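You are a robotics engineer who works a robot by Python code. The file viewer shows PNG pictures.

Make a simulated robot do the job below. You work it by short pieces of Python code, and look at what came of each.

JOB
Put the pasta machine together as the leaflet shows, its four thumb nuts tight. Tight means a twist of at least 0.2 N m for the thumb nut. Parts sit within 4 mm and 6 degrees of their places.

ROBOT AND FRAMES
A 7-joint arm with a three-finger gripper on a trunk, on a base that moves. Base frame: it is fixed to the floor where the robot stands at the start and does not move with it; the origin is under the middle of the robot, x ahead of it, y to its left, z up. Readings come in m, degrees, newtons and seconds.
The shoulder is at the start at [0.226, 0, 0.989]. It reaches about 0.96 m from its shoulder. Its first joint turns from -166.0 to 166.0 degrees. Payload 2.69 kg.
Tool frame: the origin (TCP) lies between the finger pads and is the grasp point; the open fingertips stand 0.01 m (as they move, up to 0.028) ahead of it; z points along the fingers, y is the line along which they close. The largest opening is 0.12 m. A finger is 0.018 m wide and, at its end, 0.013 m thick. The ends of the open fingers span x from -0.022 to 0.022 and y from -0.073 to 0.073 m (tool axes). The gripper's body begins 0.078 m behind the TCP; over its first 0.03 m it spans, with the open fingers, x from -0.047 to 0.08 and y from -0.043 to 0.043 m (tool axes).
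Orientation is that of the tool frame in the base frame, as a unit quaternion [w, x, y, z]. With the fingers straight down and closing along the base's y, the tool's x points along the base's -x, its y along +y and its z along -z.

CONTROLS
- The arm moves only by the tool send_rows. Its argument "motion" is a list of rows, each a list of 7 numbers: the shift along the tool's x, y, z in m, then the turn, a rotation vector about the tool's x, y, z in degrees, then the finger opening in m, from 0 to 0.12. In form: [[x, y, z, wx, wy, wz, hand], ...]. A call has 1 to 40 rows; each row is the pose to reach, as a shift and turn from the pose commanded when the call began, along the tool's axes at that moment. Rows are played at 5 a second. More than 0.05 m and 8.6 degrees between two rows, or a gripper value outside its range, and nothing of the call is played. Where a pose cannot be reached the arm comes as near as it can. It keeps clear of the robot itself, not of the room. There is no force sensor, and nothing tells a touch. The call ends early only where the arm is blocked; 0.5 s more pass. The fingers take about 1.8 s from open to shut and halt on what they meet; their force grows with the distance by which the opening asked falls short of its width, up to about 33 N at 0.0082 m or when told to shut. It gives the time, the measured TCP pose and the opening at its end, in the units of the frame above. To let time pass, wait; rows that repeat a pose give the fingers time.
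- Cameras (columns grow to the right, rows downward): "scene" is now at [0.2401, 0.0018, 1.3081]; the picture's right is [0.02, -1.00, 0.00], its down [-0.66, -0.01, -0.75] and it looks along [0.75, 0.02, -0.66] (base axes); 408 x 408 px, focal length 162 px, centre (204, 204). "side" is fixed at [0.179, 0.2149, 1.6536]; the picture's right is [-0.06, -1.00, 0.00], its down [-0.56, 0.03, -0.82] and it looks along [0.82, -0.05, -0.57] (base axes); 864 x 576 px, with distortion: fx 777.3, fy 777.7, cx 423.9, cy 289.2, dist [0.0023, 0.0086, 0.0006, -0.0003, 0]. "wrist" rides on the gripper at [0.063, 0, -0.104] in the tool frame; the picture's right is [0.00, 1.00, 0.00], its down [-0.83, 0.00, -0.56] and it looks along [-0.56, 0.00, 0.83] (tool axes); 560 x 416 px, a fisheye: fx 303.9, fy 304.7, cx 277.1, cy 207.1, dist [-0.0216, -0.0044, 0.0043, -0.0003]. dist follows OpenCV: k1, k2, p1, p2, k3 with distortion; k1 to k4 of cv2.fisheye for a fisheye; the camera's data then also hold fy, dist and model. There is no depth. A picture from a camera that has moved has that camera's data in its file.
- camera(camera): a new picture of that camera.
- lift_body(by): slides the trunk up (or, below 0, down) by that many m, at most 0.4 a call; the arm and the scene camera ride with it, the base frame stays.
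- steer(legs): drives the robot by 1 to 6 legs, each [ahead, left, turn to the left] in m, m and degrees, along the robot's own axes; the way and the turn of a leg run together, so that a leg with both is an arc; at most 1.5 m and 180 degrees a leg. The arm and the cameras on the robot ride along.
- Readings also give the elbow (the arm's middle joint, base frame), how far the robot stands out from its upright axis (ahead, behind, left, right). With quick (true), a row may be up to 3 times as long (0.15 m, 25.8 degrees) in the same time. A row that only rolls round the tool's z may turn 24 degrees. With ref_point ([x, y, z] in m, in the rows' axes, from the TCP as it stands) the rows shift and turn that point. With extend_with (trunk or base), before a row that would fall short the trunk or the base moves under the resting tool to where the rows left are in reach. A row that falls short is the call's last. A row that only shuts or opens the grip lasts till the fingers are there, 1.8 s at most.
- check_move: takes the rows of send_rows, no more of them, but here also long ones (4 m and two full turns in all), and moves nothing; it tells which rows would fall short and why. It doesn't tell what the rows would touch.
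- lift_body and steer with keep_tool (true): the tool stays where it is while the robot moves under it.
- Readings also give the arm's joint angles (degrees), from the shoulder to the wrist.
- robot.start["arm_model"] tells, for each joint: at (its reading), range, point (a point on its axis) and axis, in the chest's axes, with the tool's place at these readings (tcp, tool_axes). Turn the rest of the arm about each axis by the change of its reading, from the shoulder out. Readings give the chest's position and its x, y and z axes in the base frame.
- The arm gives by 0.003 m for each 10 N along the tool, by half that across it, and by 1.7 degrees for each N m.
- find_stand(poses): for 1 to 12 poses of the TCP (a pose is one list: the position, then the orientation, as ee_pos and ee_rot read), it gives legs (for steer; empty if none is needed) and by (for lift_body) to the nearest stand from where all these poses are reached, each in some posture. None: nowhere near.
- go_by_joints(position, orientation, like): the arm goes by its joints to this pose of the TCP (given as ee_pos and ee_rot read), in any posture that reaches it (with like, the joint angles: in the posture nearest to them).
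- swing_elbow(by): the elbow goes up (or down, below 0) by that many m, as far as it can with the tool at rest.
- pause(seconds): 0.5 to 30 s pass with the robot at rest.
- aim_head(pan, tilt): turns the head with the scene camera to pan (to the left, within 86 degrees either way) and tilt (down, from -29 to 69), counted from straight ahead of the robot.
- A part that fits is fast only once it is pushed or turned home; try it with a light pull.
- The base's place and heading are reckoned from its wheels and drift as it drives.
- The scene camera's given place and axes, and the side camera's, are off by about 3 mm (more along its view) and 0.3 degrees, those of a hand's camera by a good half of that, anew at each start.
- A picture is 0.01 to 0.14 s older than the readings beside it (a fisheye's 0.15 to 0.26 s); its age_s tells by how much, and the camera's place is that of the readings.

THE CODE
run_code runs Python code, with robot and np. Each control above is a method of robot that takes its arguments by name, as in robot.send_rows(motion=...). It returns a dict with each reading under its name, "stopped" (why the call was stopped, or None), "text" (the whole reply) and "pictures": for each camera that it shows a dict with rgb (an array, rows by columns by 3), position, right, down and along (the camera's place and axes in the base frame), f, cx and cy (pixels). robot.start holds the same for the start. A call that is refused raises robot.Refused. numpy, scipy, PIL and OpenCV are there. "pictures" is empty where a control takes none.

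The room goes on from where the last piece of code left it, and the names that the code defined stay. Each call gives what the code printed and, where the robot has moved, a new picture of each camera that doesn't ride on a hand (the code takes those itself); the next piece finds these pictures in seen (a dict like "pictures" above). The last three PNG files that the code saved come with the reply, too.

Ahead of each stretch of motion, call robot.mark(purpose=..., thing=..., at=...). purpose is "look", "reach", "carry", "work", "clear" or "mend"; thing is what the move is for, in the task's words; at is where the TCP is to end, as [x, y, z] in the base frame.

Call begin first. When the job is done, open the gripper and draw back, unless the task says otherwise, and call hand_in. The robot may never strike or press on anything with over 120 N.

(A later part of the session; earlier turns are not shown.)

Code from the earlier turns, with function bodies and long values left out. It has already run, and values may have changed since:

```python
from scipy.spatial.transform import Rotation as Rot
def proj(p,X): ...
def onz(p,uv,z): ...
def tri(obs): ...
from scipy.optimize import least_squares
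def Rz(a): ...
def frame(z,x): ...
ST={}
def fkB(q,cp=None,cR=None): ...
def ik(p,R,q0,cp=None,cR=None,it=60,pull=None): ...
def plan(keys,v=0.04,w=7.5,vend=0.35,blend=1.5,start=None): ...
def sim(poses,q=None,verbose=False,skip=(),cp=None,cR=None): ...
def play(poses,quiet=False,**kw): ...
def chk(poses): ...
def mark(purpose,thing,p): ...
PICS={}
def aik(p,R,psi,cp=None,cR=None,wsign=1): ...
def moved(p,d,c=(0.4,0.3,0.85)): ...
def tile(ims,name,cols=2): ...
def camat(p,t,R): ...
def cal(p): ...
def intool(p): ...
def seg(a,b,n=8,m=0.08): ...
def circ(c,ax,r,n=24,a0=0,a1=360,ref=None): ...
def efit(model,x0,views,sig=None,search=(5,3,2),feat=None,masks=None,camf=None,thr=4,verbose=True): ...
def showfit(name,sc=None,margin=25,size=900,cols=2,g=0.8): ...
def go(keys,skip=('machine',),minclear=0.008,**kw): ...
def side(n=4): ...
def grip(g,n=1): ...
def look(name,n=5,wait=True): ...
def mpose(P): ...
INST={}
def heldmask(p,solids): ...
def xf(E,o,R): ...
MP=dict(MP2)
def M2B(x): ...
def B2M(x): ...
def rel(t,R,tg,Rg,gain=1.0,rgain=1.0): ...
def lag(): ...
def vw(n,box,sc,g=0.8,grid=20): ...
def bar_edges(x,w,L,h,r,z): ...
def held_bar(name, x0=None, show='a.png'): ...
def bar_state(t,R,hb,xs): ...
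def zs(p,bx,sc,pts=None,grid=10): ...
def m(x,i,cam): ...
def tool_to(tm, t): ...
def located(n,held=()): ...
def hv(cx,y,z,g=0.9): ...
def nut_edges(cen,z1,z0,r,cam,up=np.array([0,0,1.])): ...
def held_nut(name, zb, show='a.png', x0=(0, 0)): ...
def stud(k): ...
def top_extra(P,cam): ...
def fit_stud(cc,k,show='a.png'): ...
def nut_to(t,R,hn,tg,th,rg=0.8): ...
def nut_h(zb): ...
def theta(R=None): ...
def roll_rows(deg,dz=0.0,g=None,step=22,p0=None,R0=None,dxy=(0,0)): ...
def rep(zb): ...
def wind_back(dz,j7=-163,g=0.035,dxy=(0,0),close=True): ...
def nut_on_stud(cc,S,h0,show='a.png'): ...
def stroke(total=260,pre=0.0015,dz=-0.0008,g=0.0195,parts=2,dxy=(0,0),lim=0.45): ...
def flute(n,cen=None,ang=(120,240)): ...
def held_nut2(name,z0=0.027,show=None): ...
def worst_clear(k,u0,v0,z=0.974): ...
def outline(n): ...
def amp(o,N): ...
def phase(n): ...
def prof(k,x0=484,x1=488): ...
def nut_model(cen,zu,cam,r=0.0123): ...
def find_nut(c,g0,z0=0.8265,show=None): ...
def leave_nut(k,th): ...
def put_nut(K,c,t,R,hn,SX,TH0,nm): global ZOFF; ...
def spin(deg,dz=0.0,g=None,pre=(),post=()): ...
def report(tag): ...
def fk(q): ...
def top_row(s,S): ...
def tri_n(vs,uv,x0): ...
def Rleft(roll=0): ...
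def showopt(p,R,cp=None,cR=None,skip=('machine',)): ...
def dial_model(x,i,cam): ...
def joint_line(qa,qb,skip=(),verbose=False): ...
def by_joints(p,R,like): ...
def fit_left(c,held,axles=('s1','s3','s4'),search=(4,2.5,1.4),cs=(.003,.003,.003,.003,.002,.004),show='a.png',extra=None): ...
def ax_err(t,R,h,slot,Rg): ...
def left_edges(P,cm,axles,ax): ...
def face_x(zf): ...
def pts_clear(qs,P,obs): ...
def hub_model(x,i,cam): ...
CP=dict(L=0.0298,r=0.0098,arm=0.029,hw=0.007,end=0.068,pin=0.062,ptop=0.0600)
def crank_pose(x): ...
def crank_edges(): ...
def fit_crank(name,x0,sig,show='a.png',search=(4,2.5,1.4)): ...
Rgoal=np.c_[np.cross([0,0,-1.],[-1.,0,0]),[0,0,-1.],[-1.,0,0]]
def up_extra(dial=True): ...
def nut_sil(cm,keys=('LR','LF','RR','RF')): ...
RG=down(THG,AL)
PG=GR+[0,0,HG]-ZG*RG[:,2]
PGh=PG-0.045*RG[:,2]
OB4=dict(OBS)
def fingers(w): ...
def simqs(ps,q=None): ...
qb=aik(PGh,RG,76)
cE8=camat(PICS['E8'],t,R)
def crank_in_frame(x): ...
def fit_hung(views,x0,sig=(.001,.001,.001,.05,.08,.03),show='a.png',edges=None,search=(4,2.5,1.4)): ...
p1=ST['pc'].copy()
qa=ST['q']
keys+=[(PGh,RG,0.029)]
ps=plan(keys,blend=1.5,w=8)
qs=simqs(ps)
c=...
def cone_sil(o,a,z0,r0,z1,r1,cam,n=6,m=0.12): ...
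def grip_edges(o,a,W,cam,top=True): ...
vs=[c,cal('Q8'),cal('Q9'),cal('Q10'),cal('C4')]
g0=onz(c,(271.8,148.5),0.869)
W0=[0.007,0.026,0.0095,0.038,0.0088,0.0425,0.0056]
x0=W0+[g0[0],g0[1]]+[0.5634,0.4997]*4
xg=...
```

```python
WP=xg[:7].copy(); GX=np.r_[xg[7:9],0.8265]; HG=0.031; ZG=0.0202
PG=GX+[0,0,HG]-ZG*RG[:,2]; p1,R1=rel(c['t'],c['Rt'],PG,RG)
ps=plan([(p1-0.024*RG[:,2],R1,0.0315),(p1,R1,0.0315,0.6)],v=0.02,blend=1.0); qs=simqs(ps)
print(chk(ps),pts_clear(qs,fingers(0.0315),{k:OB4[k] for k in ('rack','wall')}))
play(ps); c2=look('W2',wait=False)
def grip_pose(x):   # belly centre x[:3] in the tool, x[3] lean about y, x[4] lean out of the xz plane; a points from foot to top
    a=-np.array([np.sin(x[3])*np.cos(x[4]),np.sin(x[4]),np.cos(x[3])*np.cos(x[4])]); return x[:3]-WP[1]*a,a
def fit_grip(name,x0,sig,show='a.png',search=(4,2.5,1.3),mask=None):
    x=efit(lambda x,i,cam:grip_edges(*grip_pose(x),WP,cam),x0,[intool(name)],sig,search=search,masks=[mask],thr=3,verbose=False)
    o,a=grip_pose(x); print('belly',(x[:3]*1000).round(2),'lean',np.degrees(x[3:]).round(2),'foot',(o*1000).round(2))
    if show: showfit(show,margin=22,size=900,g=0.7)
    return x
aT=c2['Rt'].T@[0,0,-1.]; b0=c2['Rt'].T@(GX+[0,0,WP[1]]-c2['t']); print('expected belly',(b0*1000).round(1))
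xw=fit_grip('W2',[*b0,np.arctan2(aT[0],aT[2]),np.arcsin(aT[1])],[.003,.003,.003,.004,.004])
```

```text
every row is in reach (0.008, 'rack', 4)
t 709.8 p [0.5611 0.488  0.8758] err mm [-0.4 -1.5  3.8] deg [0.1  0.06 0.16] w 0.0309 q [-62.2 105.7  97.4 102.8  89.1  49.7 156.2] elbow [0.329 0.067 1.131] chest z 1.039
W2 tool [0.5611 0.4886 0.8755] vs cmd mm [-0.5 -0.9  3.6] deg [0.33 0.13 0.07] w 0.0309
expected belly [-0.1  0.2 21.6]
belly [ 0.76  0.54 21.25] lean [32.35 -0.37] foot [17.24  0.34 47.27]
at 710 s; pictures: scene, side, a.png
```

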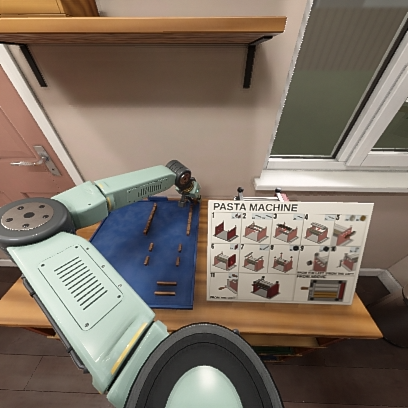

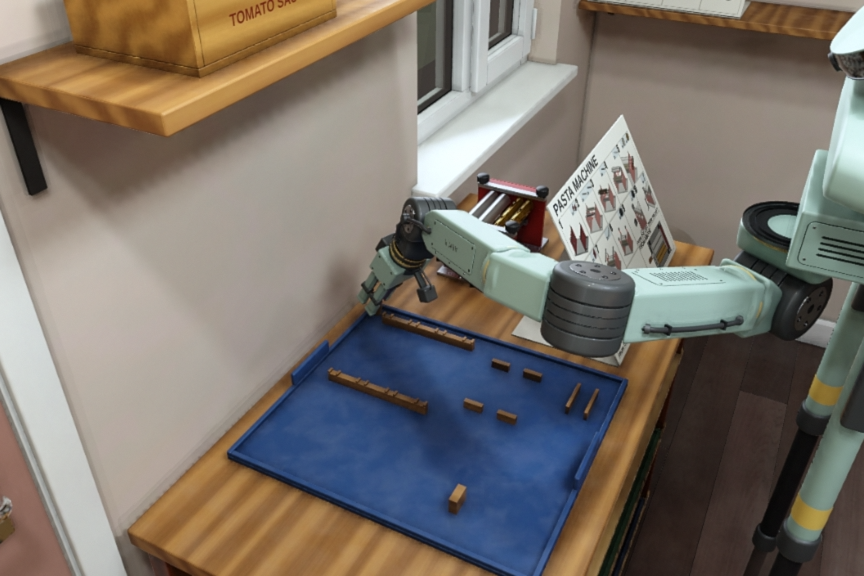

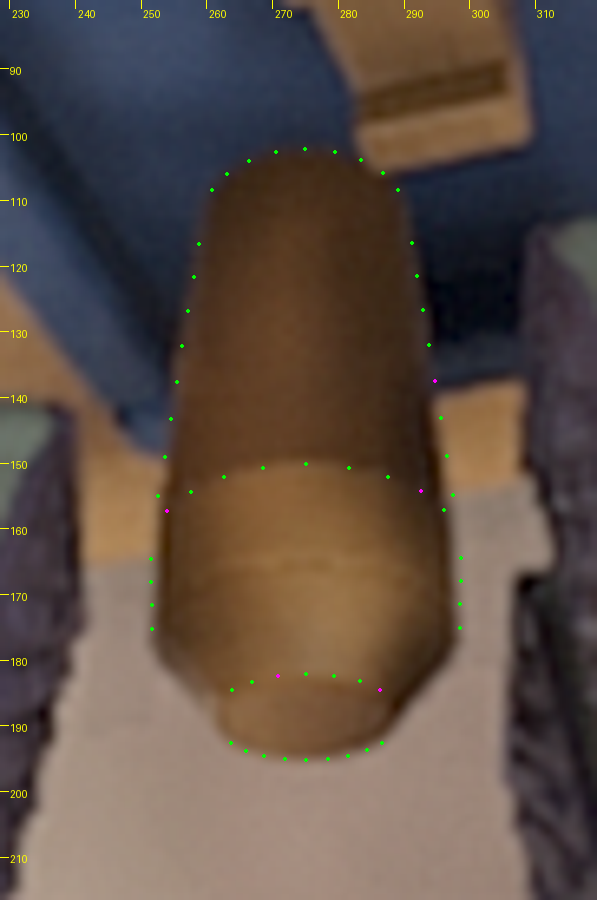

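```python
grip(0.0); c3=look('W3',wait=False); xw3=fit_grip('W3',xw,[.002,.002,.002,.08,.08])
s=PICS['S_c']
print('pin tip',tri([(cE8,(245,256.3)),(s,(459.3,276.7))]), 'pin foot',tri([(cE8,(246.5,229)),(s,(465.5,269.5))]))
for nm,u8,us in (('tip',(245,256.3),(459.3,276.7)),('foot',(246.5,229),(465.5,269.5))): print(nm,B2M(tri([(cE8,u8),(s,us)])[0]).round(4))
```

```text
t 710.8 p [0.5612 0.488  0.8757] err mm [-0.3 -1.4  3.7] deg [ 0.14  0.15 -0.19] w 0.0201 q [-62.3 105.5  97.3 102.7  88.8  49.6 157. ] elbow [0.33  0.07  1.131] chest z 1.039
W3 tool [0.5618 0.4889 0.8756] vs cmd mm [ 0.2 -0.5  3.6] deg [ 0.18  0.14 -0.4 ] w 0.0201
belly [ 0.85  0.25 19.99] lean [32.93  0.46] foot [17.59  0.49 45.83]
pin tip (array([0.6997, 0.3989, 0.8525]), [[-0.2, 0.4], [0.1, -0.1]]) pin foot (array([0.7306, 0.4002, 0.8509]), [[-0.4, 1.2], [0.2, -0.5]])
tip [-0.1379  0.0099 -0.0816]
foot [-0.1071  0.0112 -0.0832]
at 711 s; pictures: scene, side, a.png
```

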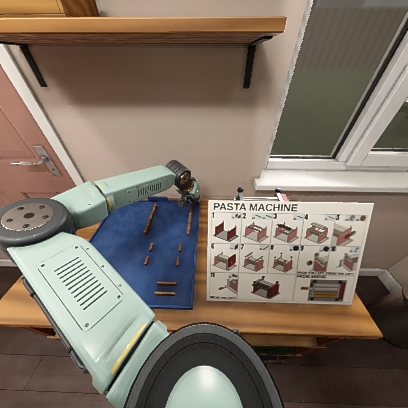

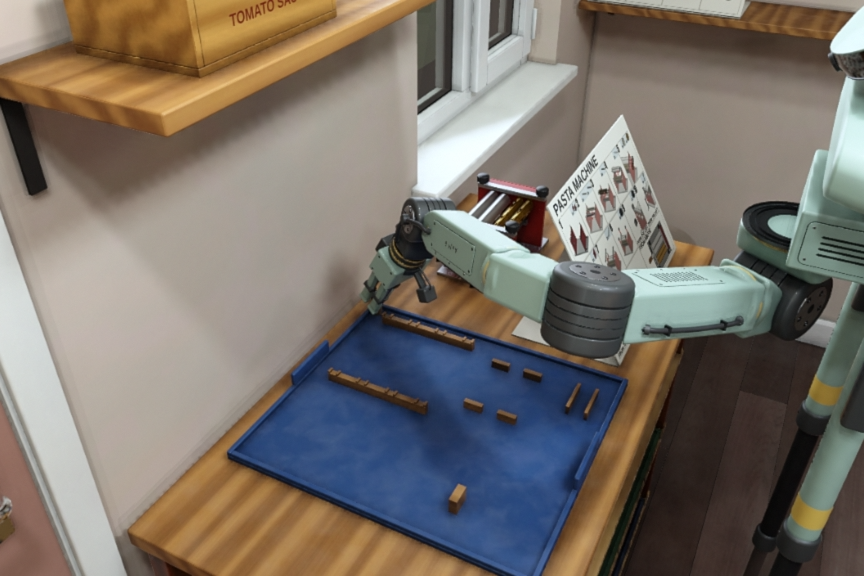

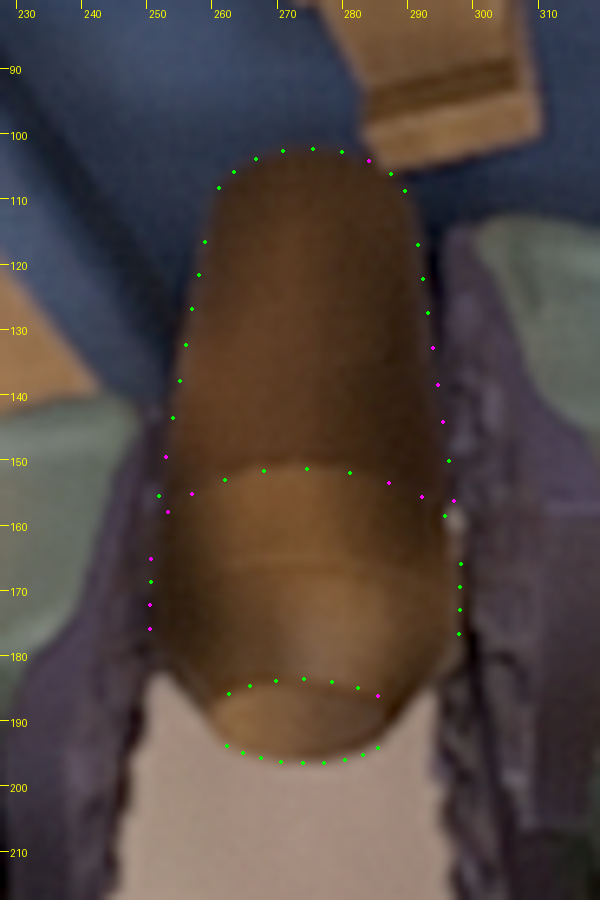

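```python
xw=np.array([0.0007,0.0003,0.0207,np.radians(32.6),0.003]); fo,aw=grip_pose(xw); bw=-aw
def R_for(b,bw):   # tool orientation, camera up, that lays the held axis bw along b
    b=np.array(b,float)/np.linalg.norm(b); A=frame(b,[0,0,1]); Bt=frame(bw,[1,0,0]); return A@Bt.T
TIP=M2B([-0.139,0.0099,-0.0813]); bP=np.array([1,0.012,np.tan(np.radians(2.2))]); bP/=np.linalg.norm(bP)
RW=R_for(bP,bw); PWh=TIP-0.014*bP+[0,0,0.003]-RW@fo; print(RW[:,2].round(3),PWh)
p0=ST['pc'].copy(); qa,_=ik(p0+[0,-0.005,0.05],ST['Rc'],ST['q']); qb=aik(PWh,RW,68); keys=[(p0+[0,-0.002,0.04],None,None,0.7)]
for f,P in ((0.33,[0.585,0.455,0.935]),(0.66,[0.612,0.42,0.925])):
    keys.append((P,fkB(qa+f*(qb-qa))[1],None))
keys+=[(PWh+[-0.004,0,0.022],RW,None),(PWh,RW,None,0.4)]
ps=plan(keys,blend=1.2,w=8); print(len(ps),sim(ps,verbose=True,skip=('machine','wgrip'))); qs=simqs(ps)
OB5=dict(OB4); OB5.pop('wgrip'); OB5['cpin']=(np.array([0.715,0.3995,0.854]),np.eye(3),np.array([0.016,0.004,0.004])); OB5['rim']=(np.array([0.581,0.28,0.828]),np.eye(3),np.array([0.004,0.235,0.007]))
GP=np.vstack([circ(fo+z*aw,aw,r,8)[:,:3] for z,r in ((0,0.008),(0.031,0.011),(0.044,0.007))])
print(pts_clear(qs[3:],GP,OB5),pts_clear(qs[3:],fingers(0.02),OB5),chk(ps))
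```

```text
[ 0.862  0.014 -0.506] [0.6357 0.3984 0.864 ]
0 [0.562 0.489 0.875] [-62. 106.  97. 103.  89.  50. 157.] 0.0 (0.069, 'hand-rack') [0.33 0.07 1.13]
1 [0.562 0.488 0.896] [-63. 107.  95. 102.  86.  51. 158.] 0.0 (0.075, 'hand-wall') [0.33 0.07 1.14]
2 [0.563 0.485 0.913] [-63. 108.  93. 101.  83.  54. 157.] 0.0 (0.076, 'hand-wall') [0.33 0.06 1.15]
3 [0.567 0.479 0.918] [-62. 108.  92. 100.  78.  56. 154.] 0.0 (0.076, 'hand-wall') [0.33 0.07 1.15]
4 [0.572 0.474 0.922] [-62. 107.  92.  98.  73.  59. 150.] 0.0 (0.077, 'hand-wall') [0.33 0.07 1.14]
5 [0.576 0.468 0.926] [-62. 107.  91.  96.  69.  61. 146.] 0.0 (0.08, 'hand-wall') [0.34 0.07 1.14]
6 [0.58  0.462 0.93 ] [-61. 106.  90.  95.  65.  63. 142.] 0.0 (0.08, 'hand-wall') [0.34 0.07 1.14]
7 [0.584 0.456 0.934] [-61. 106.  90.  93.  61.  65. 138.] 0.0 (0.082, 'hand-wall') [0.33 0.07 1.14]
8 [0.589 0.45  0.934] [-61. 105.  90.  92.  58.  66. 133.] 0.0 (0.083, 'hand-wall') [0.33 0.07 1.13]
9 [0.594 0.444 0.932] [-61. 105.  90.  91.  54.  67. 128.] 0.0 (0.086, 'hand-wall') [0.33 0.07 1.13]
10 [0.598 0.438 0.93 ] [-61. 104.  91.  91.  51.  68. 123.] 0.0 (0.089, 'hand-wall') [0.33 0.07 1.13]
11 [0.603 0.431 0.928] [-61. 103.  91.  91.  48.  68. 118.] 0.0 (0.094, 'hand-wall') [0.33 0.07 1.12]
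12 [0.608 0.425 0.926] [-62. 102.  92.  91.  45.  68. 113.] 0.0 (0.1, 'hand-wall') [0.33 0.07 1.11]
13 [0.613 0.419 0.923] [-62. 101.  92.  91.  42.  68. 108.] 0.0 (0.102, 'hand-wall') [0.32 0.07 1.11]
14 [0.616 0.415 0.917] [-63. 100.  93.  90.  39.  68. 104.] 0.0 (0.095, 'hand-rack') [0.32 0.07 1.1 ]
15 [0.62  0.412 0.91 ] [-63.  99.  94.  90.  36.  67. 100.] 0.0 (0.082, 'hand-rack') [0.32 0.07 1.09]
16 [0.623 0.408 0.903] [-63.  97.  96.  90.  33.  67.  95.] 0.0 (0.07, 'hand-rack') [0.32 0.07 1.08]
17 [0.626 0.404 0.896] [-64.  96.  97.  90.  30.  66.  91.] 0.0 (0.057, 'hand-rack') [0.31 0.06 1.07]
18 [0.63  0.4   0.889] [-65.  94.  98.  91.  28.  64.  87.] 0.0 (0.045, 'hand-rack') [0.31 0.06 1.06]
19 [0.633 0.398 0.878] [-65.  93.  99.  91.  27.  63.  85.] 0.0 (0.032, 'hand-rack') [0.31 0.06 1.05]
20 [0.635 0.398 0.866] [-65.  92. 100.  91.  27.  62.  85.] 0.0 (0.02, 'hand-rack') [0.31 0.06 1.05]
21 [0.636 0.398 0.864] [-65.  92. 100.  91.  27.  62.  85.] 0.0 (0.018, 'hand-rack') [0.31 0.06 1.05]
22 (array([-64.7558,  91.9558, 100.0618,  91.3387,  27.4231,  62.0519,  85.4725]), np.float64(0.0), (0.018, 'hand-rack', 21))
(0.014, 'cpin', 17) (0.009, 'bench', 18) every row is in reach
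at 711 s; pictures: scene, side
```

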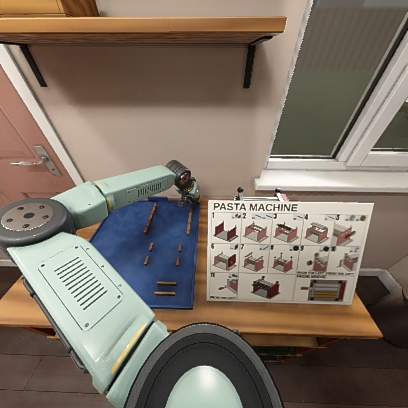

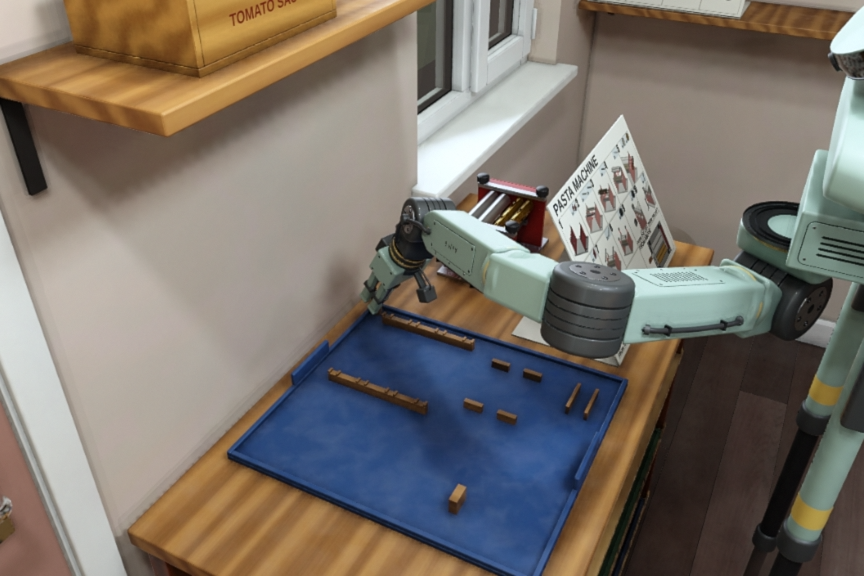

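```python
mark('carry','wooden grip',TIP+0.030*bP-RW@fo)
if play(ps):
    c=look('W4'); xw4=fit_grip('W4',xw,[.002,.002,.002,.08,.08],show='b.png'); vw('W4',(100,0,460,300),3.6).save('a.png')
```

```text
t 715.5 p [0.6363 0.3982 0.8665] err mm [ 0.7 -0.1  2.5] deg [-0.05 -0.13 -0.06] w 0.0201 q [-64.8  92.3  99.4  91.3  27.3  62.7  85. ] elbow [0.31  0.061 1.042] chest z 1.036
W4 tool [0.6365 0.3988 0.8668] vs cmd mm [0.8 0.4 2.8] deg [ 0.07  0.08 -0.19] w 0.0201
belly [ 1.64  0.27 18.24] lean [32.3   0.59] foot [18.09  0.59 44.27]
at 716 s; pictures: scene, side, b.png, a.png
```

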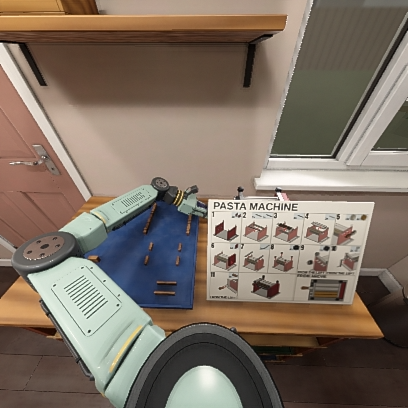

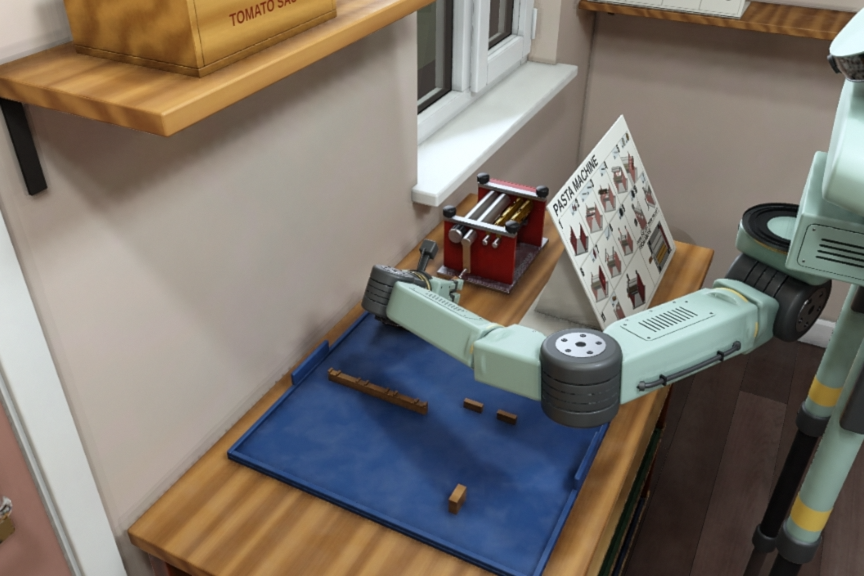

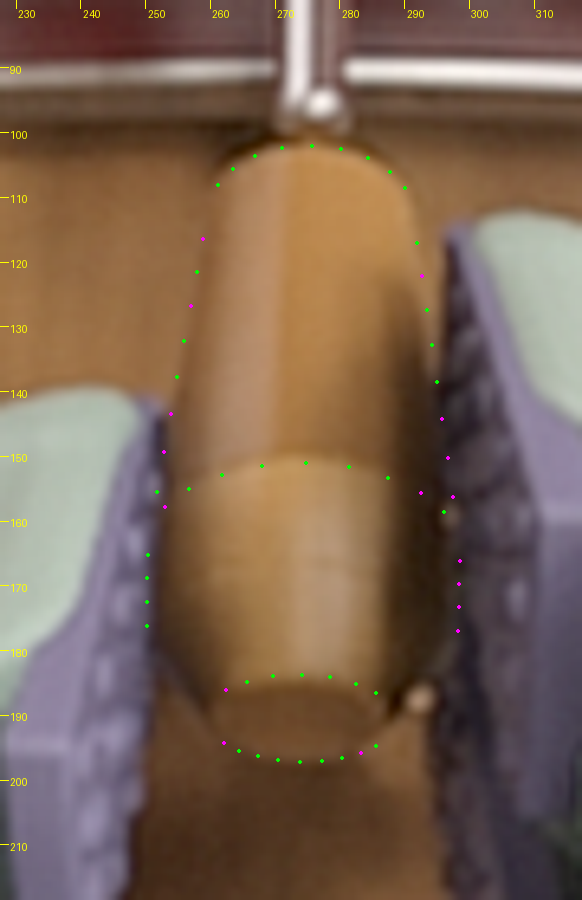

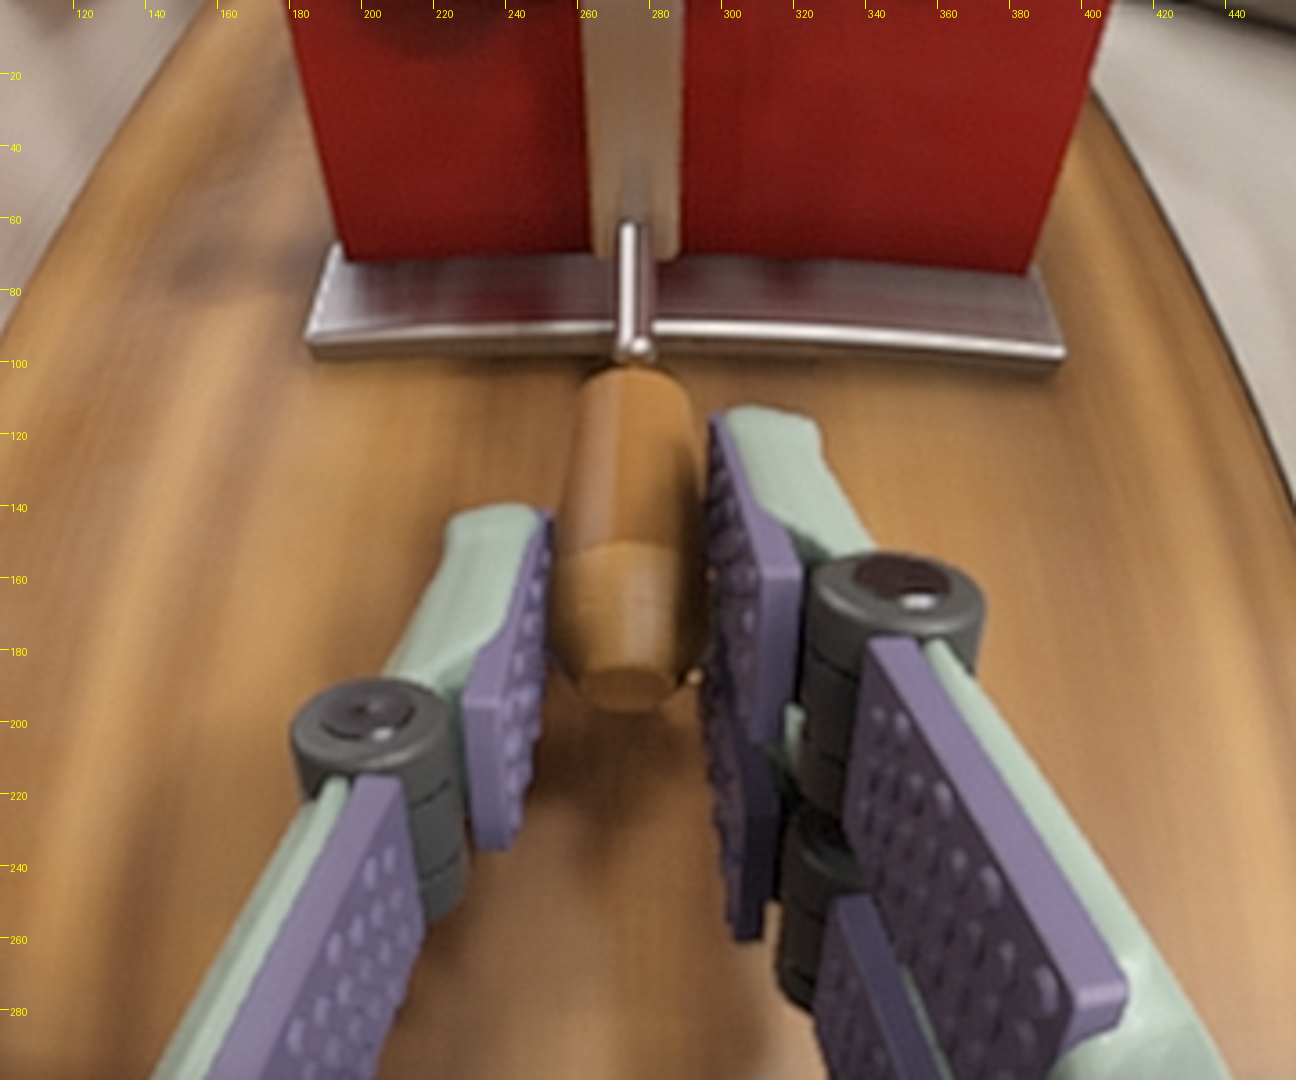

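```python
tile([vw('E1',(232,185,268,228),14,g=0.8,grid=5),vw('E2',(226,255,268,315),10,g=0.8,grid=5),vw('E8',(230,218,264,266),12,g=0.8,grid=5),vw('W4',(256,55,296,108),11,g=0.8,grid=5)],'a.png',2)
s=side(12); PICS['S_w4']=s; vw(s,(435,215,505,295),13,g=0.9,grid=5).save('b.png')
vw('D1',(20,20,85,62),16,g=0.8,grid=5).save('c.png')
```

```text
at 716 s; pictures: a.png, b.png, c.png
```

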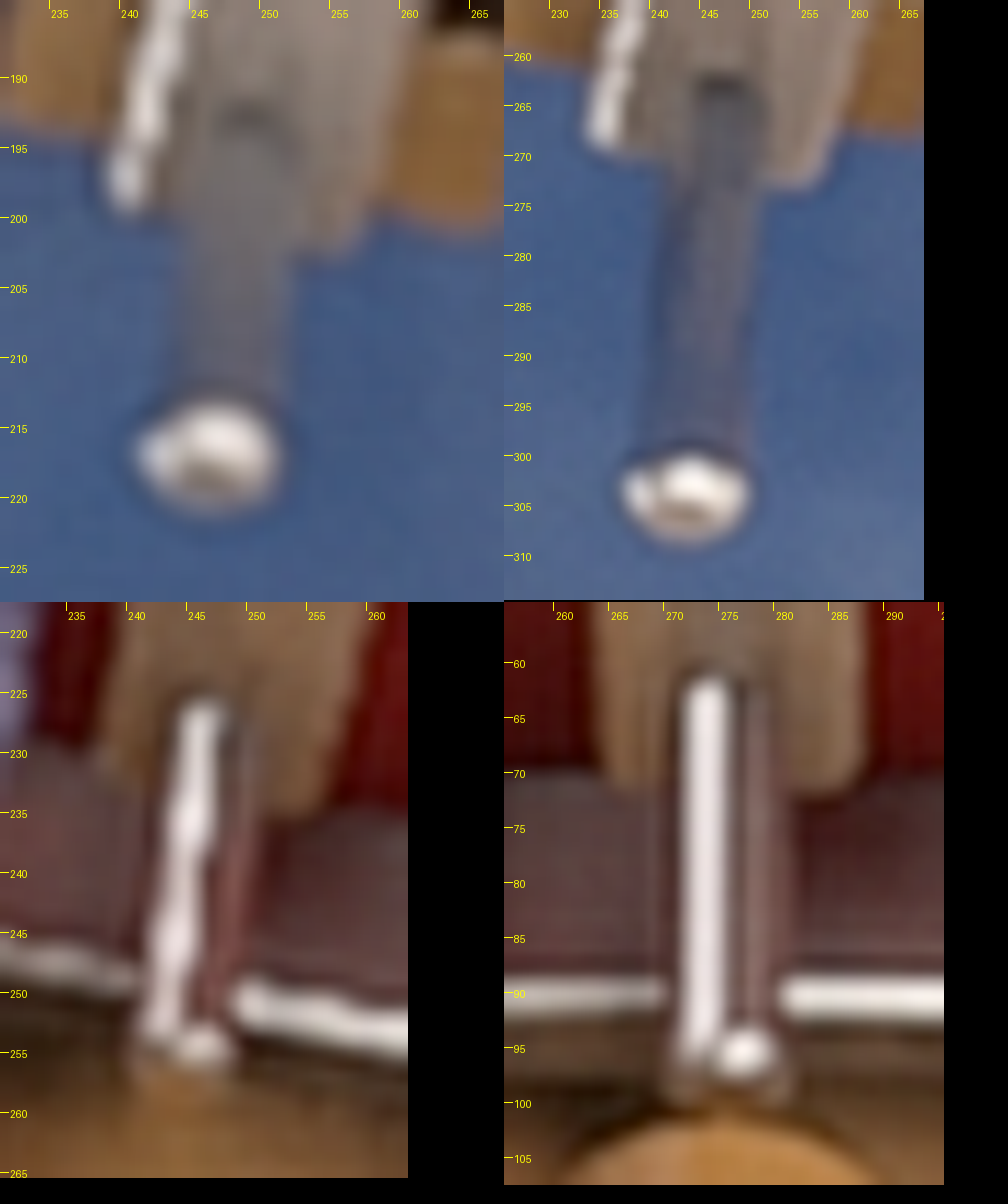

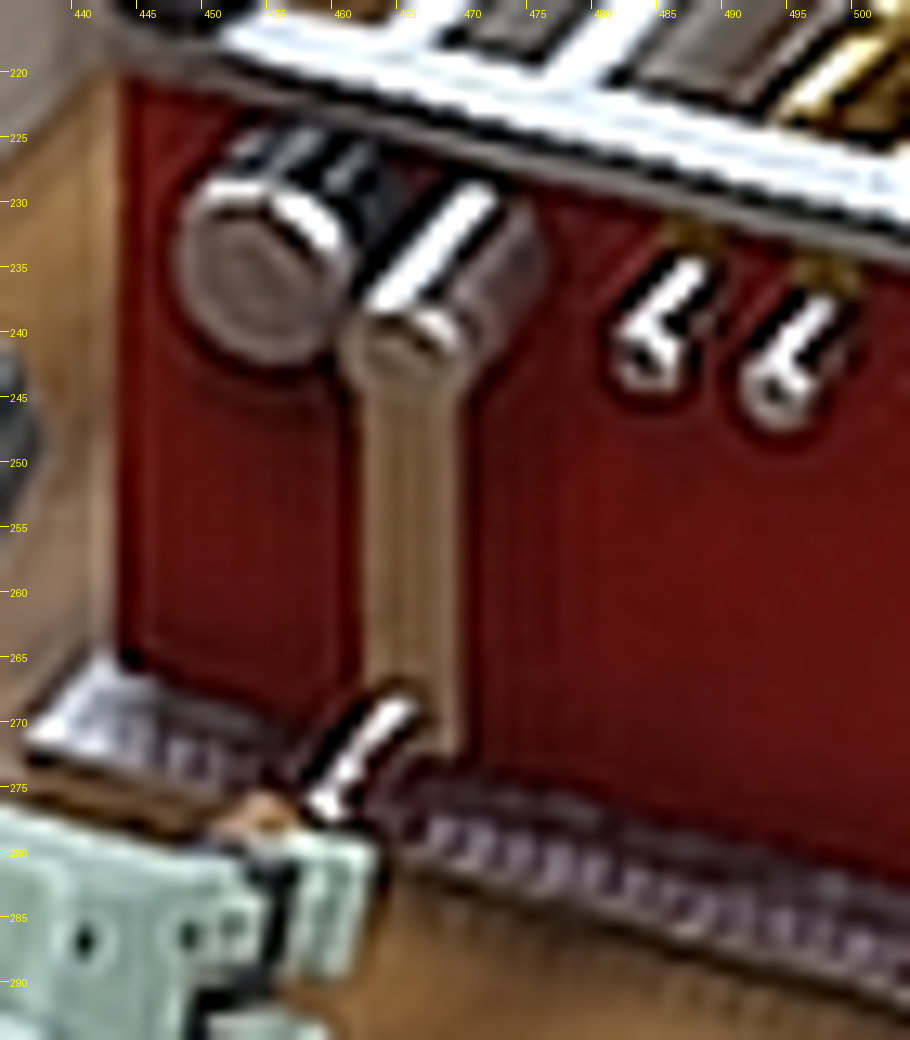

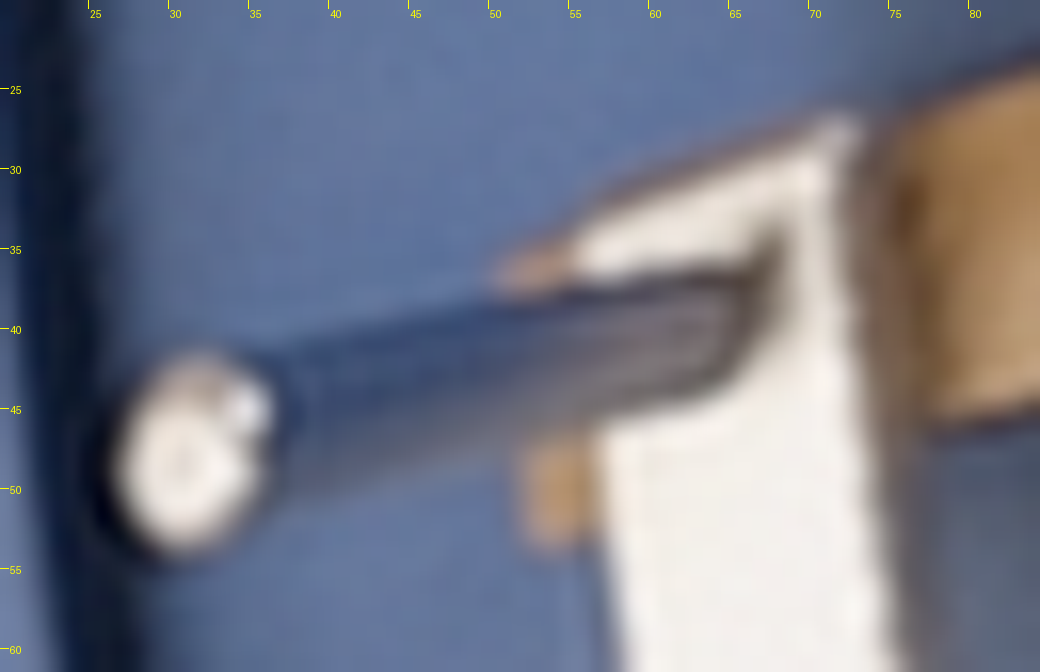

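```python
HW=[('cyl',list(fo),list(fo+0.044*aw),0.011)]
def fit_low(c,show='a.png'):
    G,T,L,H=[MP[k] for k in ('G','T','L','H')]; xo=-(G+T); o,R=mpose(MP)
    E=np.vstack([seg([xo,L,-0.05],[xo,L,-H+0.003],14,0.03),seg([xo,-L,-0.05],[xo,-L,-H+0.003],14,0.03),seg([xo,-L+0.003,-H],[xo,-0.004,-H],12,0.03),seg([xo,0.028,-H],[xo,L-0.003,-H],8,0.03)])
    x=efit(lambda x,i,cam:xf(E,o,R),[0]*6,[c],[.002,.002,.002,.002,.002,.003],(4,2.5,1.4),masks=[heldmask(c,HW)],camf=lambda x,i,v:moved(v,x,v['t']),thr=4,verbose=False)
    t=c['t']+x[:3]; Rt=Rot.from_rotvec(x[3:]).as_matrix()@c['Rt']
    print('low fit: n',efit.last[3][0][2].sum(),'corr mm',(x[:3]*1000).round(1),'deg',np.degrees(x[3:]).round(2))
    if show: showfit(show,margin=14,size=1000)
    return t,Rt
t,R=fit_low(c); cW4=camat(PICS['W4'],t,R)
obsT={'E1':{1:(249.0,191.7),2:(248.7,201.5),3:(246.4,217.1),6:(246.6,213.2),4:(272,103.2),5:(272.3,93.7)},
      'E2':{1:(246.7,261.7),2:(245.7,271.6),3:(243.3,304.0),6:(243.6,299.7),4:(275,147.6),5:(275.3,126)},
      'D1':{3:(31.5,47.8),7:(81.2,138.3),8:(63.5,40.3)}}
obsH=[(cE8,{1:(246.9,225.3),2:(246.5,233.6),6:(244.6,252.8),4:(267,142.7),5:(268.5,124.8)}),(cW4,{1:(275.6,61.2),2:(275.7,71.8),6:(275.8,93.5)})]
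def feat(k,d):
    pin,end,pz,arm,L_=d; rp=0.003; r=0.0098
    return np.array({1:[0,pin-rp,arm],2:[0,end,arm],3:[0,pin,pz],6:[0,pin-rp,pz],4:[0,-r,L_-0.0003],5:[0,-r,0.0003],7:[0,0,L_],8:[0,pin,arm]}[k])
def bres(x):
    d=x[:5]; r=[(d-[0.063,0.0685,0.057,0.029,0.030])/[.002,.002,.003,.001,.0007]]
    for i,(n,ob) in enumerate(obsT.items()):
        y=x[5+4*i:9+4*i]; cc_=cal(n); r.append(y/[.003,.003,.001,.03])
        for k,u in ob.items(): r.append((proj(cc_,(np.array([0.2365,0.1193,0.8265])+y[:3]+Rz(np.degrees(y[3]))@feat(k,d))[None])[0]-u)/0.35)
    h=x[17:23]; r.append((h-[-0.0835,0.0114,-0.0157,0,-0.06,0])/[.0008,.0006,.0006,.05,.06,.03]); o,Rr=crank_in_frame(h)
    for i,(cc_,ob) in enumerate(obsH):
        y=x[23+3*i:26+3*i]; r.append(y/0.0005)
        for k,u in ob.items(): r.append((proj(cc_,(o+y+Rr@feat(k,d))[None])[0]-u)/0.35)
    return np.concatenate(r)
x0=np.r_[0.063,0.0685,0.057,0.029,0.030,np.zeros(12),-0.0835,0.0114,-0.0157,0,-0.06,0,np.zeros(6)]
so=least_squares(bres,x0,x_scale=0.001); xb=so.x; sd=np.sqrt(np.diag(np.linalg.inv(so.jac.T@so.jac)))
print('cost',so.cost,'dims',(xb[:5]*1000).round(1),(sd[:5]*1000).round(1)); print('hung',(xb[17:20]*1000).round(1),np.degrees(xb[20:23]).round(2),np.degrees(sd[20:23]).round(2),'offs',(xb[23:]*1000).round(1))
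oK,RK=crank_in_frame(xb[17:23]); tipW=oK+xb[26:29]+RK@[0,xb[0],xb[2]+0.001]; print('tip in frame',B2M(tipW).round(4),'axis',RK[:,2].round(3))
for f_ in ((0.0176,0.0005,0.0459),): print('foot - tip mm',((t+R@np.array(f_)-tipW)*1000).round(2))
```

```text
low fit: n 43 corr mm [-1.2  0.5 -0.6] deg [ 0.05  0.01 -0.13]
cost 29.772569655380906 dims [62.5 68.1 57.7 29.6 30.2] [0.4 0.5 0.5 0.6 0.4]
hung [-83.3  12.3 -15.6] [-1.21 -3.42  0.81] [0.19 0.42 0.31] offs [-0.   0.5  0.   0.1  0.1  0.1]
tip in frame [-0.138   0.0102 -0.0814] axis [-0.998 -0.014 -0.06 ]
foot - tip mm [-15.89  -0.     5.29]
at 716 s; pictures: a.png
```

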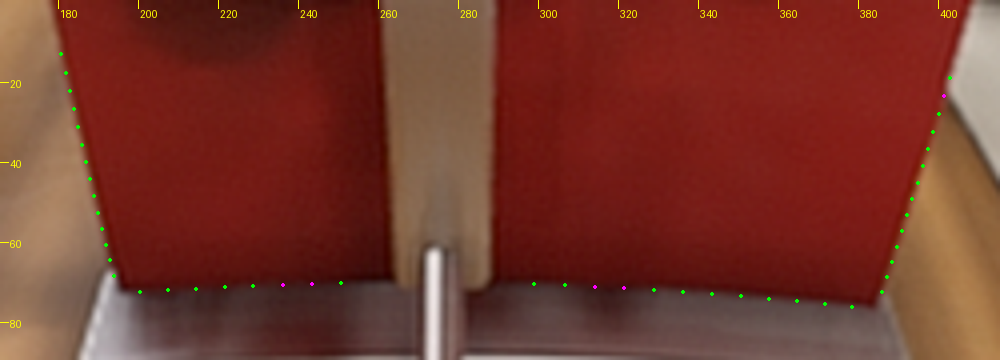

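```python
fW=np.array([0.0176,0.0005,0.0459]); TIP=oK+RK@[0,xb[0],xb[2]+0.001]; bPin=-RK[:,2]
p1=ST['pc']+(TIP-0.003*bPin-(t+R@fW))
go([(p1+[-0.005,0,0.0003],None,None),(p1,None,None,0.6)],v=0.008,blend=1.0,skip=('machine','wgrip'))
c=look('W5'); t,R=fit_low(c,show=None); print('foot - tip mm',((t+R@fW-TIP)*1000).round(2))
cW5=camat(PICS['W5'],t,R); print('predicted junction/arm end px',[proj(cW5,(oK+RK@feat(k,xb[:5]))[None])[0].round(1) for k in (1,2,6)])
vw('W5',(240,50,312,125),13,g=0.8,grid=5).save('a.png')
s=side(12); PICS['S_w5']=s; vw(s,(445,255,485,295),22,g=0.9,grid=5).save('b.png')
```

```text
rows 5 clear (0.012, 'hand-rack', 2) | t 717.5 p [0.6484 0.3985 0.8602] err mm [-0.   0.2  1.7] deg [-0.11 -0.04 -0.23] w 0.0201 q [-63.8  92.  100.5  92.   27.4  60.6  85.1] elbow [0.315 0.067 1.044] chest z 1.038
W5 tool [0.6487 0.3995 0.8598] vs cmd mm [0.3 1.2 1.4] deg [ 0.13  0.13 -0.12] w 0.0201
low fit: n 44 corr mm [-0.5  0.4  0.1] deg [ 0.05  0.01 -0.16]
foot - tip mm [-2.86  0.77 -0.92]
predicted junction/arm end px [array([276.7,  66.1]), array([277. ,  76.9]), array([276.8, 102.2])]
at 718 s; pictures: scene, side, a.png, b.png
```

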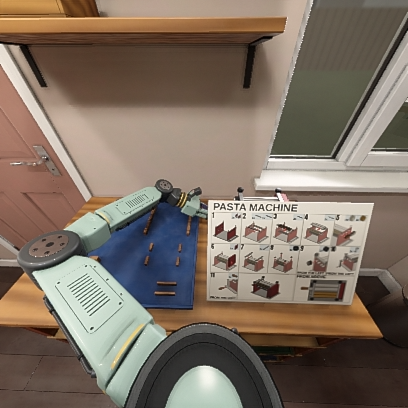

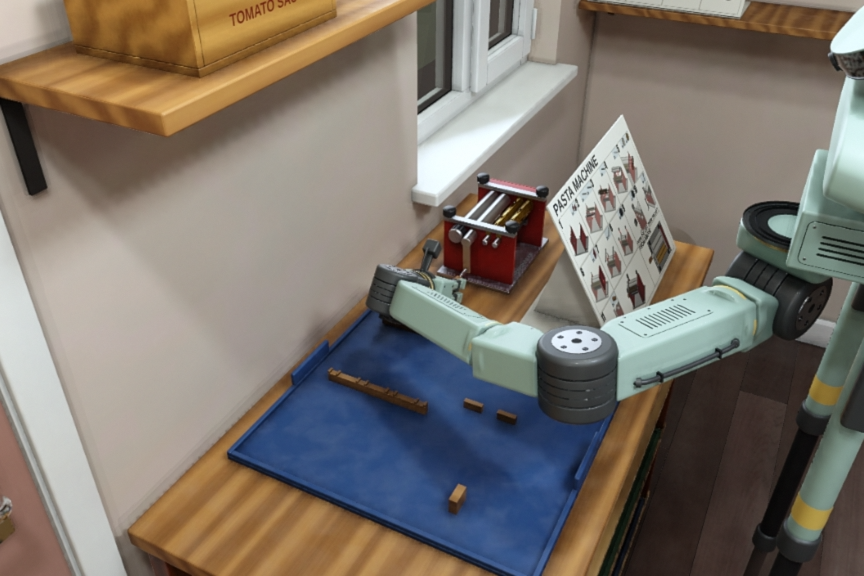

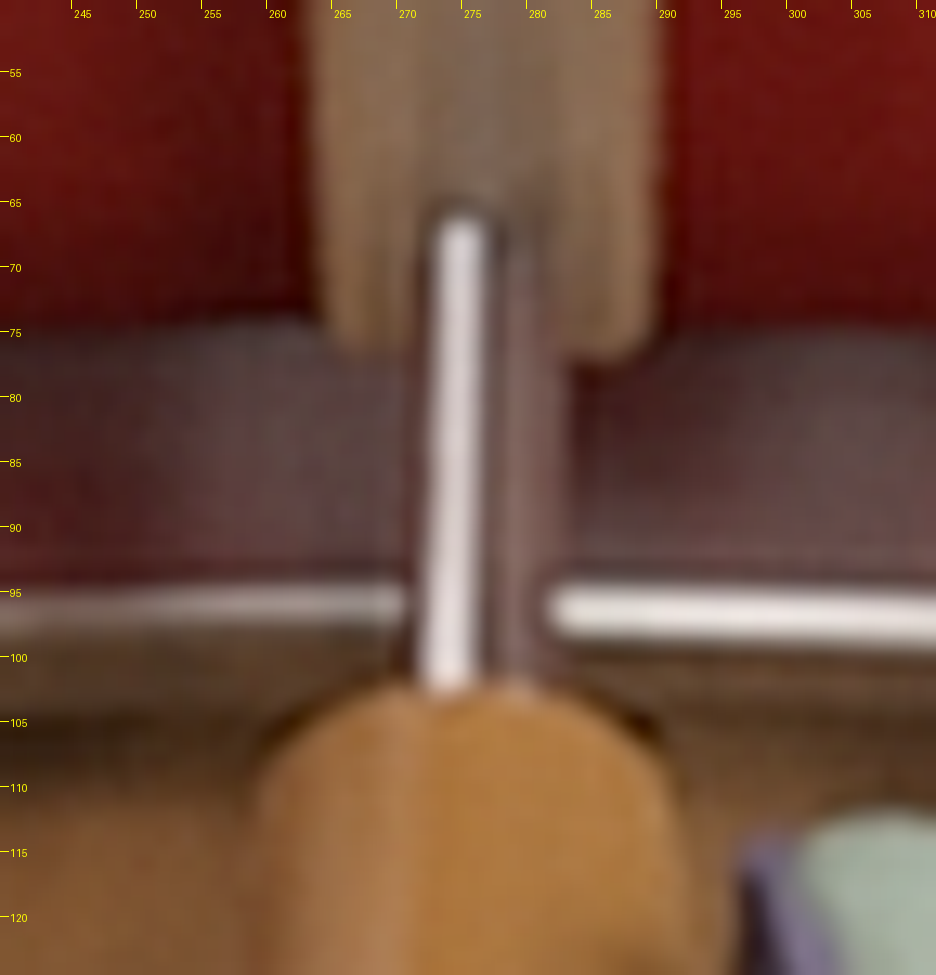

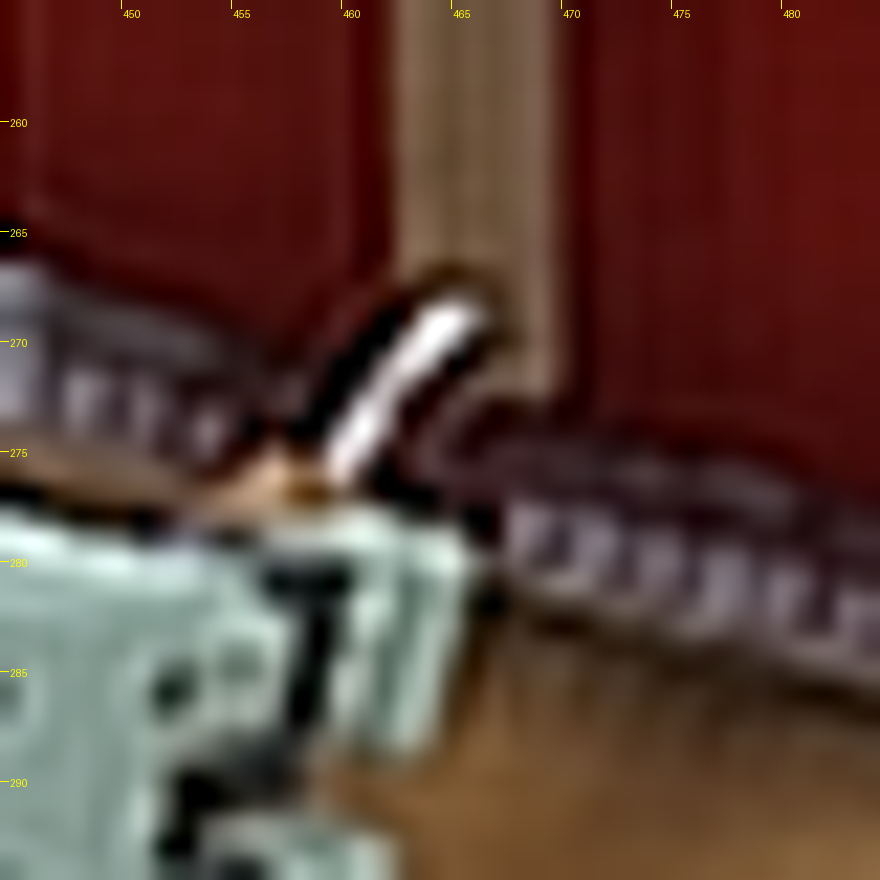

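```python
mark('work','wooden grip',TIP+0.029*bPin-RW@fW)
e=t+R@fW-TIP; lat=e-bPin*(e@bPin); p1=ST['pc']-lat*0.85; d1=0.006-e@bPin; l0=lag()
play([(p1+f*d1*bPin,ST['Rc'],0.0) for f in (0.1,0.35,0.7,1)]); print('lag change',((lag()-l0)*1000).round(1))
c=look('W6'); t,R=fit_low(c,show=None); print('foot - tip mm',((t+R@fW-TIP)*1000).round(2))
cW=camat(PICS['W6'],t,R); print('predicted junction/arm end px',[proj(cW,(oK+RK@feat(k,xb[:5]))[None])[0].round(1) for k in (1,2,6)])
tile([vw('W5',(240,55,312,205),6.5,g=0.8,grid=5),vw('W6',(240,55,312,205),6.5,g=0.8,grid=5)],'a.png')
```

```text
t 719.0 p [0.6566 0.398  0.8622] err mm [-0.7  0.3  2.6] deg [-0.06 -0.03 -0.32] w 0.0201 q [-63.4  92.2 100.3  92.9  27.6  59.6  84.3] elbow [0.316 0.069 1.044] chest z 1.038
lag change [-0.7 -0.2  0.9]
W6 tool [0.6558 0.3985 0.8622] vs cmd mm [-1.5  0.8  2.5] deg [ 0.1   0.11 -0.2 ] w 0.0201
low fit: n 45 corr mm [ 0.6  0.5 -0.8] deg [ 0.04  0.01 -0.14]
foot - tip mm [ 5.38 -0.1   0.58]
predicted junction/arm end px [array([274.8,  77.2]), array([275.2,  87.9]), array([274.8, 115.9])]
at 720 s; pictures: scene, side, a.png
```

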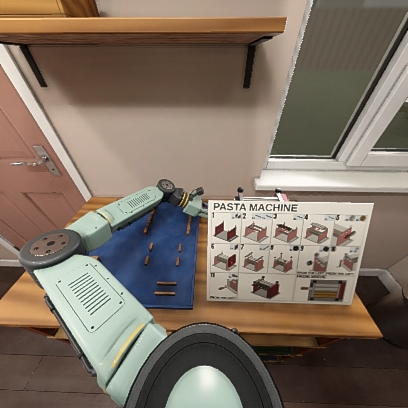

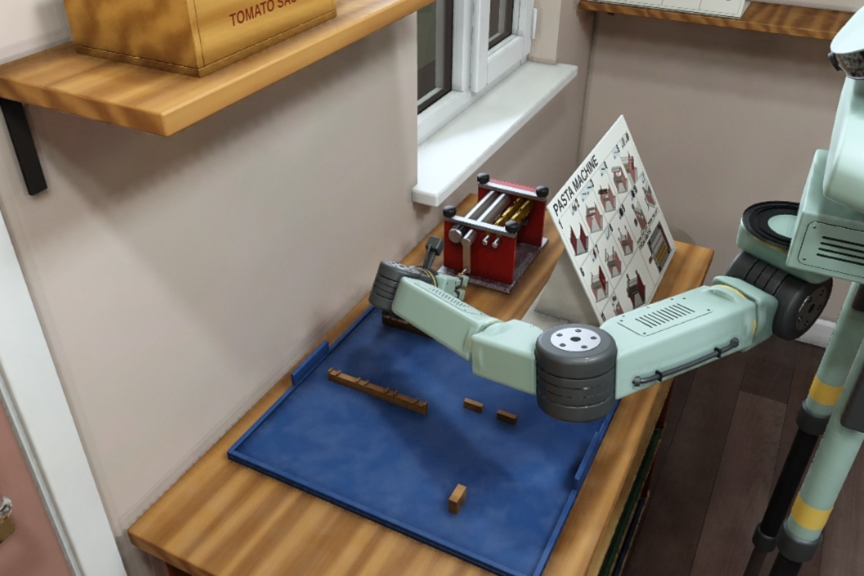

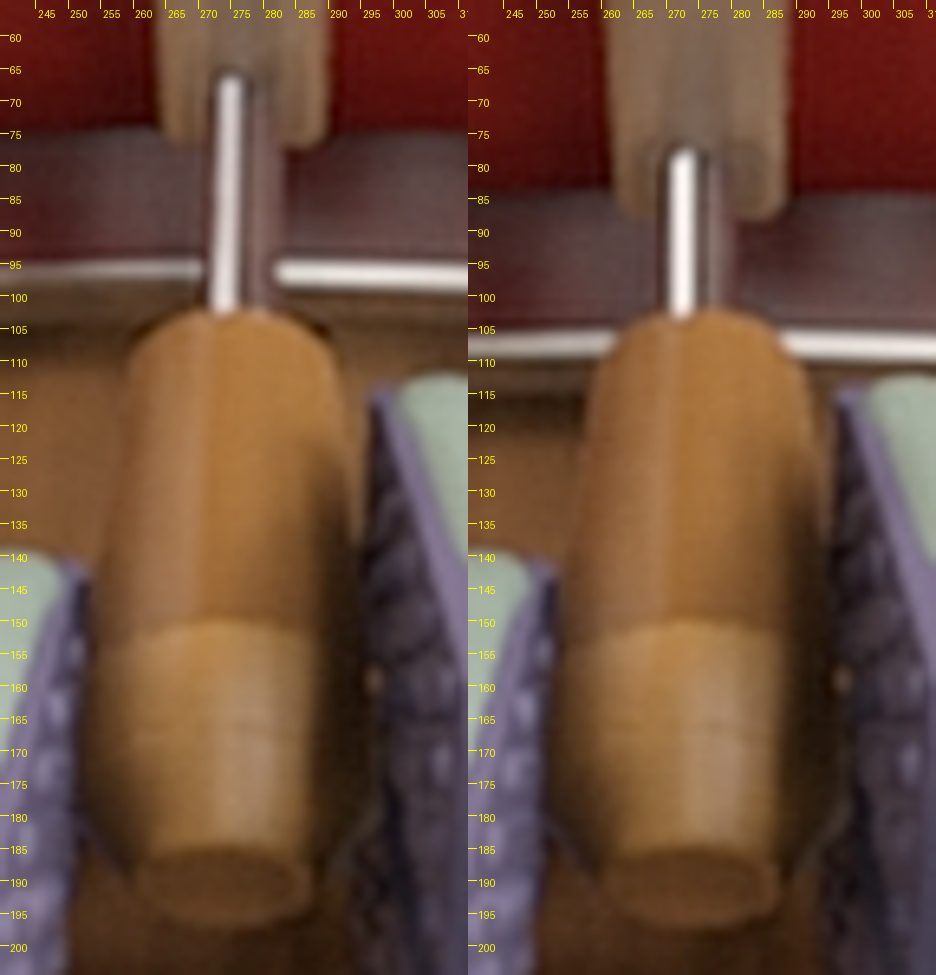

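```python
PL=xb[2]+0.001-xb[3]; print('pin length',PL)
e=t+R@fW-TIP; p1=ST['pc'].copy(); d1=PL-0.0025-e@bPin; l0=lag()
play([(p1+f*d1*bPin,ST['Rc'],0.0) for f in (0.12,0.33,0.55,0.75,0.9,1)]); print('lag change',((lag()-l0)*1000).round(1))
c=look('W7'); t,R=fit_low(c,show=None); e=t+R@fW-TIP; print('foot - tip mm',(e*1000).round(2),'left to go',(PL-e@bPin)*1000,'lateral',((e-bPin*(e@bPin))*1000).round(2))
cW=camat(PICS['W7'],t,R); print('predicted junction/arm end px',[proj(cW,(oK+RK@feat(k,xb[:5]))[None])[0].round(1) for k in (1,2,6)])
tile([vw('W6',(240,55,312,205),6.5,g=0.8,grid=5),vw('W7',(240,55,312,205),6.5,g=0.8,grid=5)],'a.png'); vw('W7',(100,0,460,300),3).save('b.png')
```

```text
pin length 0.029080614564557457
t 721.0 p [0.6769 0.3983 0.8636] err mm [-1.5  0.3  2.7] deg [-0.11 -0.04 -0.23] w 0.0201 q [-62.1  92.2 100.3  94.3  28.   57.3  82.7] elbow [0.32  0.076 1.045] chest z 1.038
lag change [-0.5 -0.1  0. ]
W7 tool [0.6774 0.3982 0.8636] vs cmd mm [-1.1  0.2  2.7] deg [ 0.12 -0.06 -0.23] w 0.0201
low fit: n 48 corr mm [-0.6  0.8 -1.7] deg [ 0.01  0.03 -0.12]
foot - tip mm [25.8  -0.17  1.23] left to go 3.2591071675009062 lateral [ 0.03 -0.53 -0.31]
predicted junction/arm end px [array([274.1, 103.7]), array([274.5, 114.4]), array([274. , 149.9])]
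at 722 s; pictures: scene, side, a.png, b.png
```

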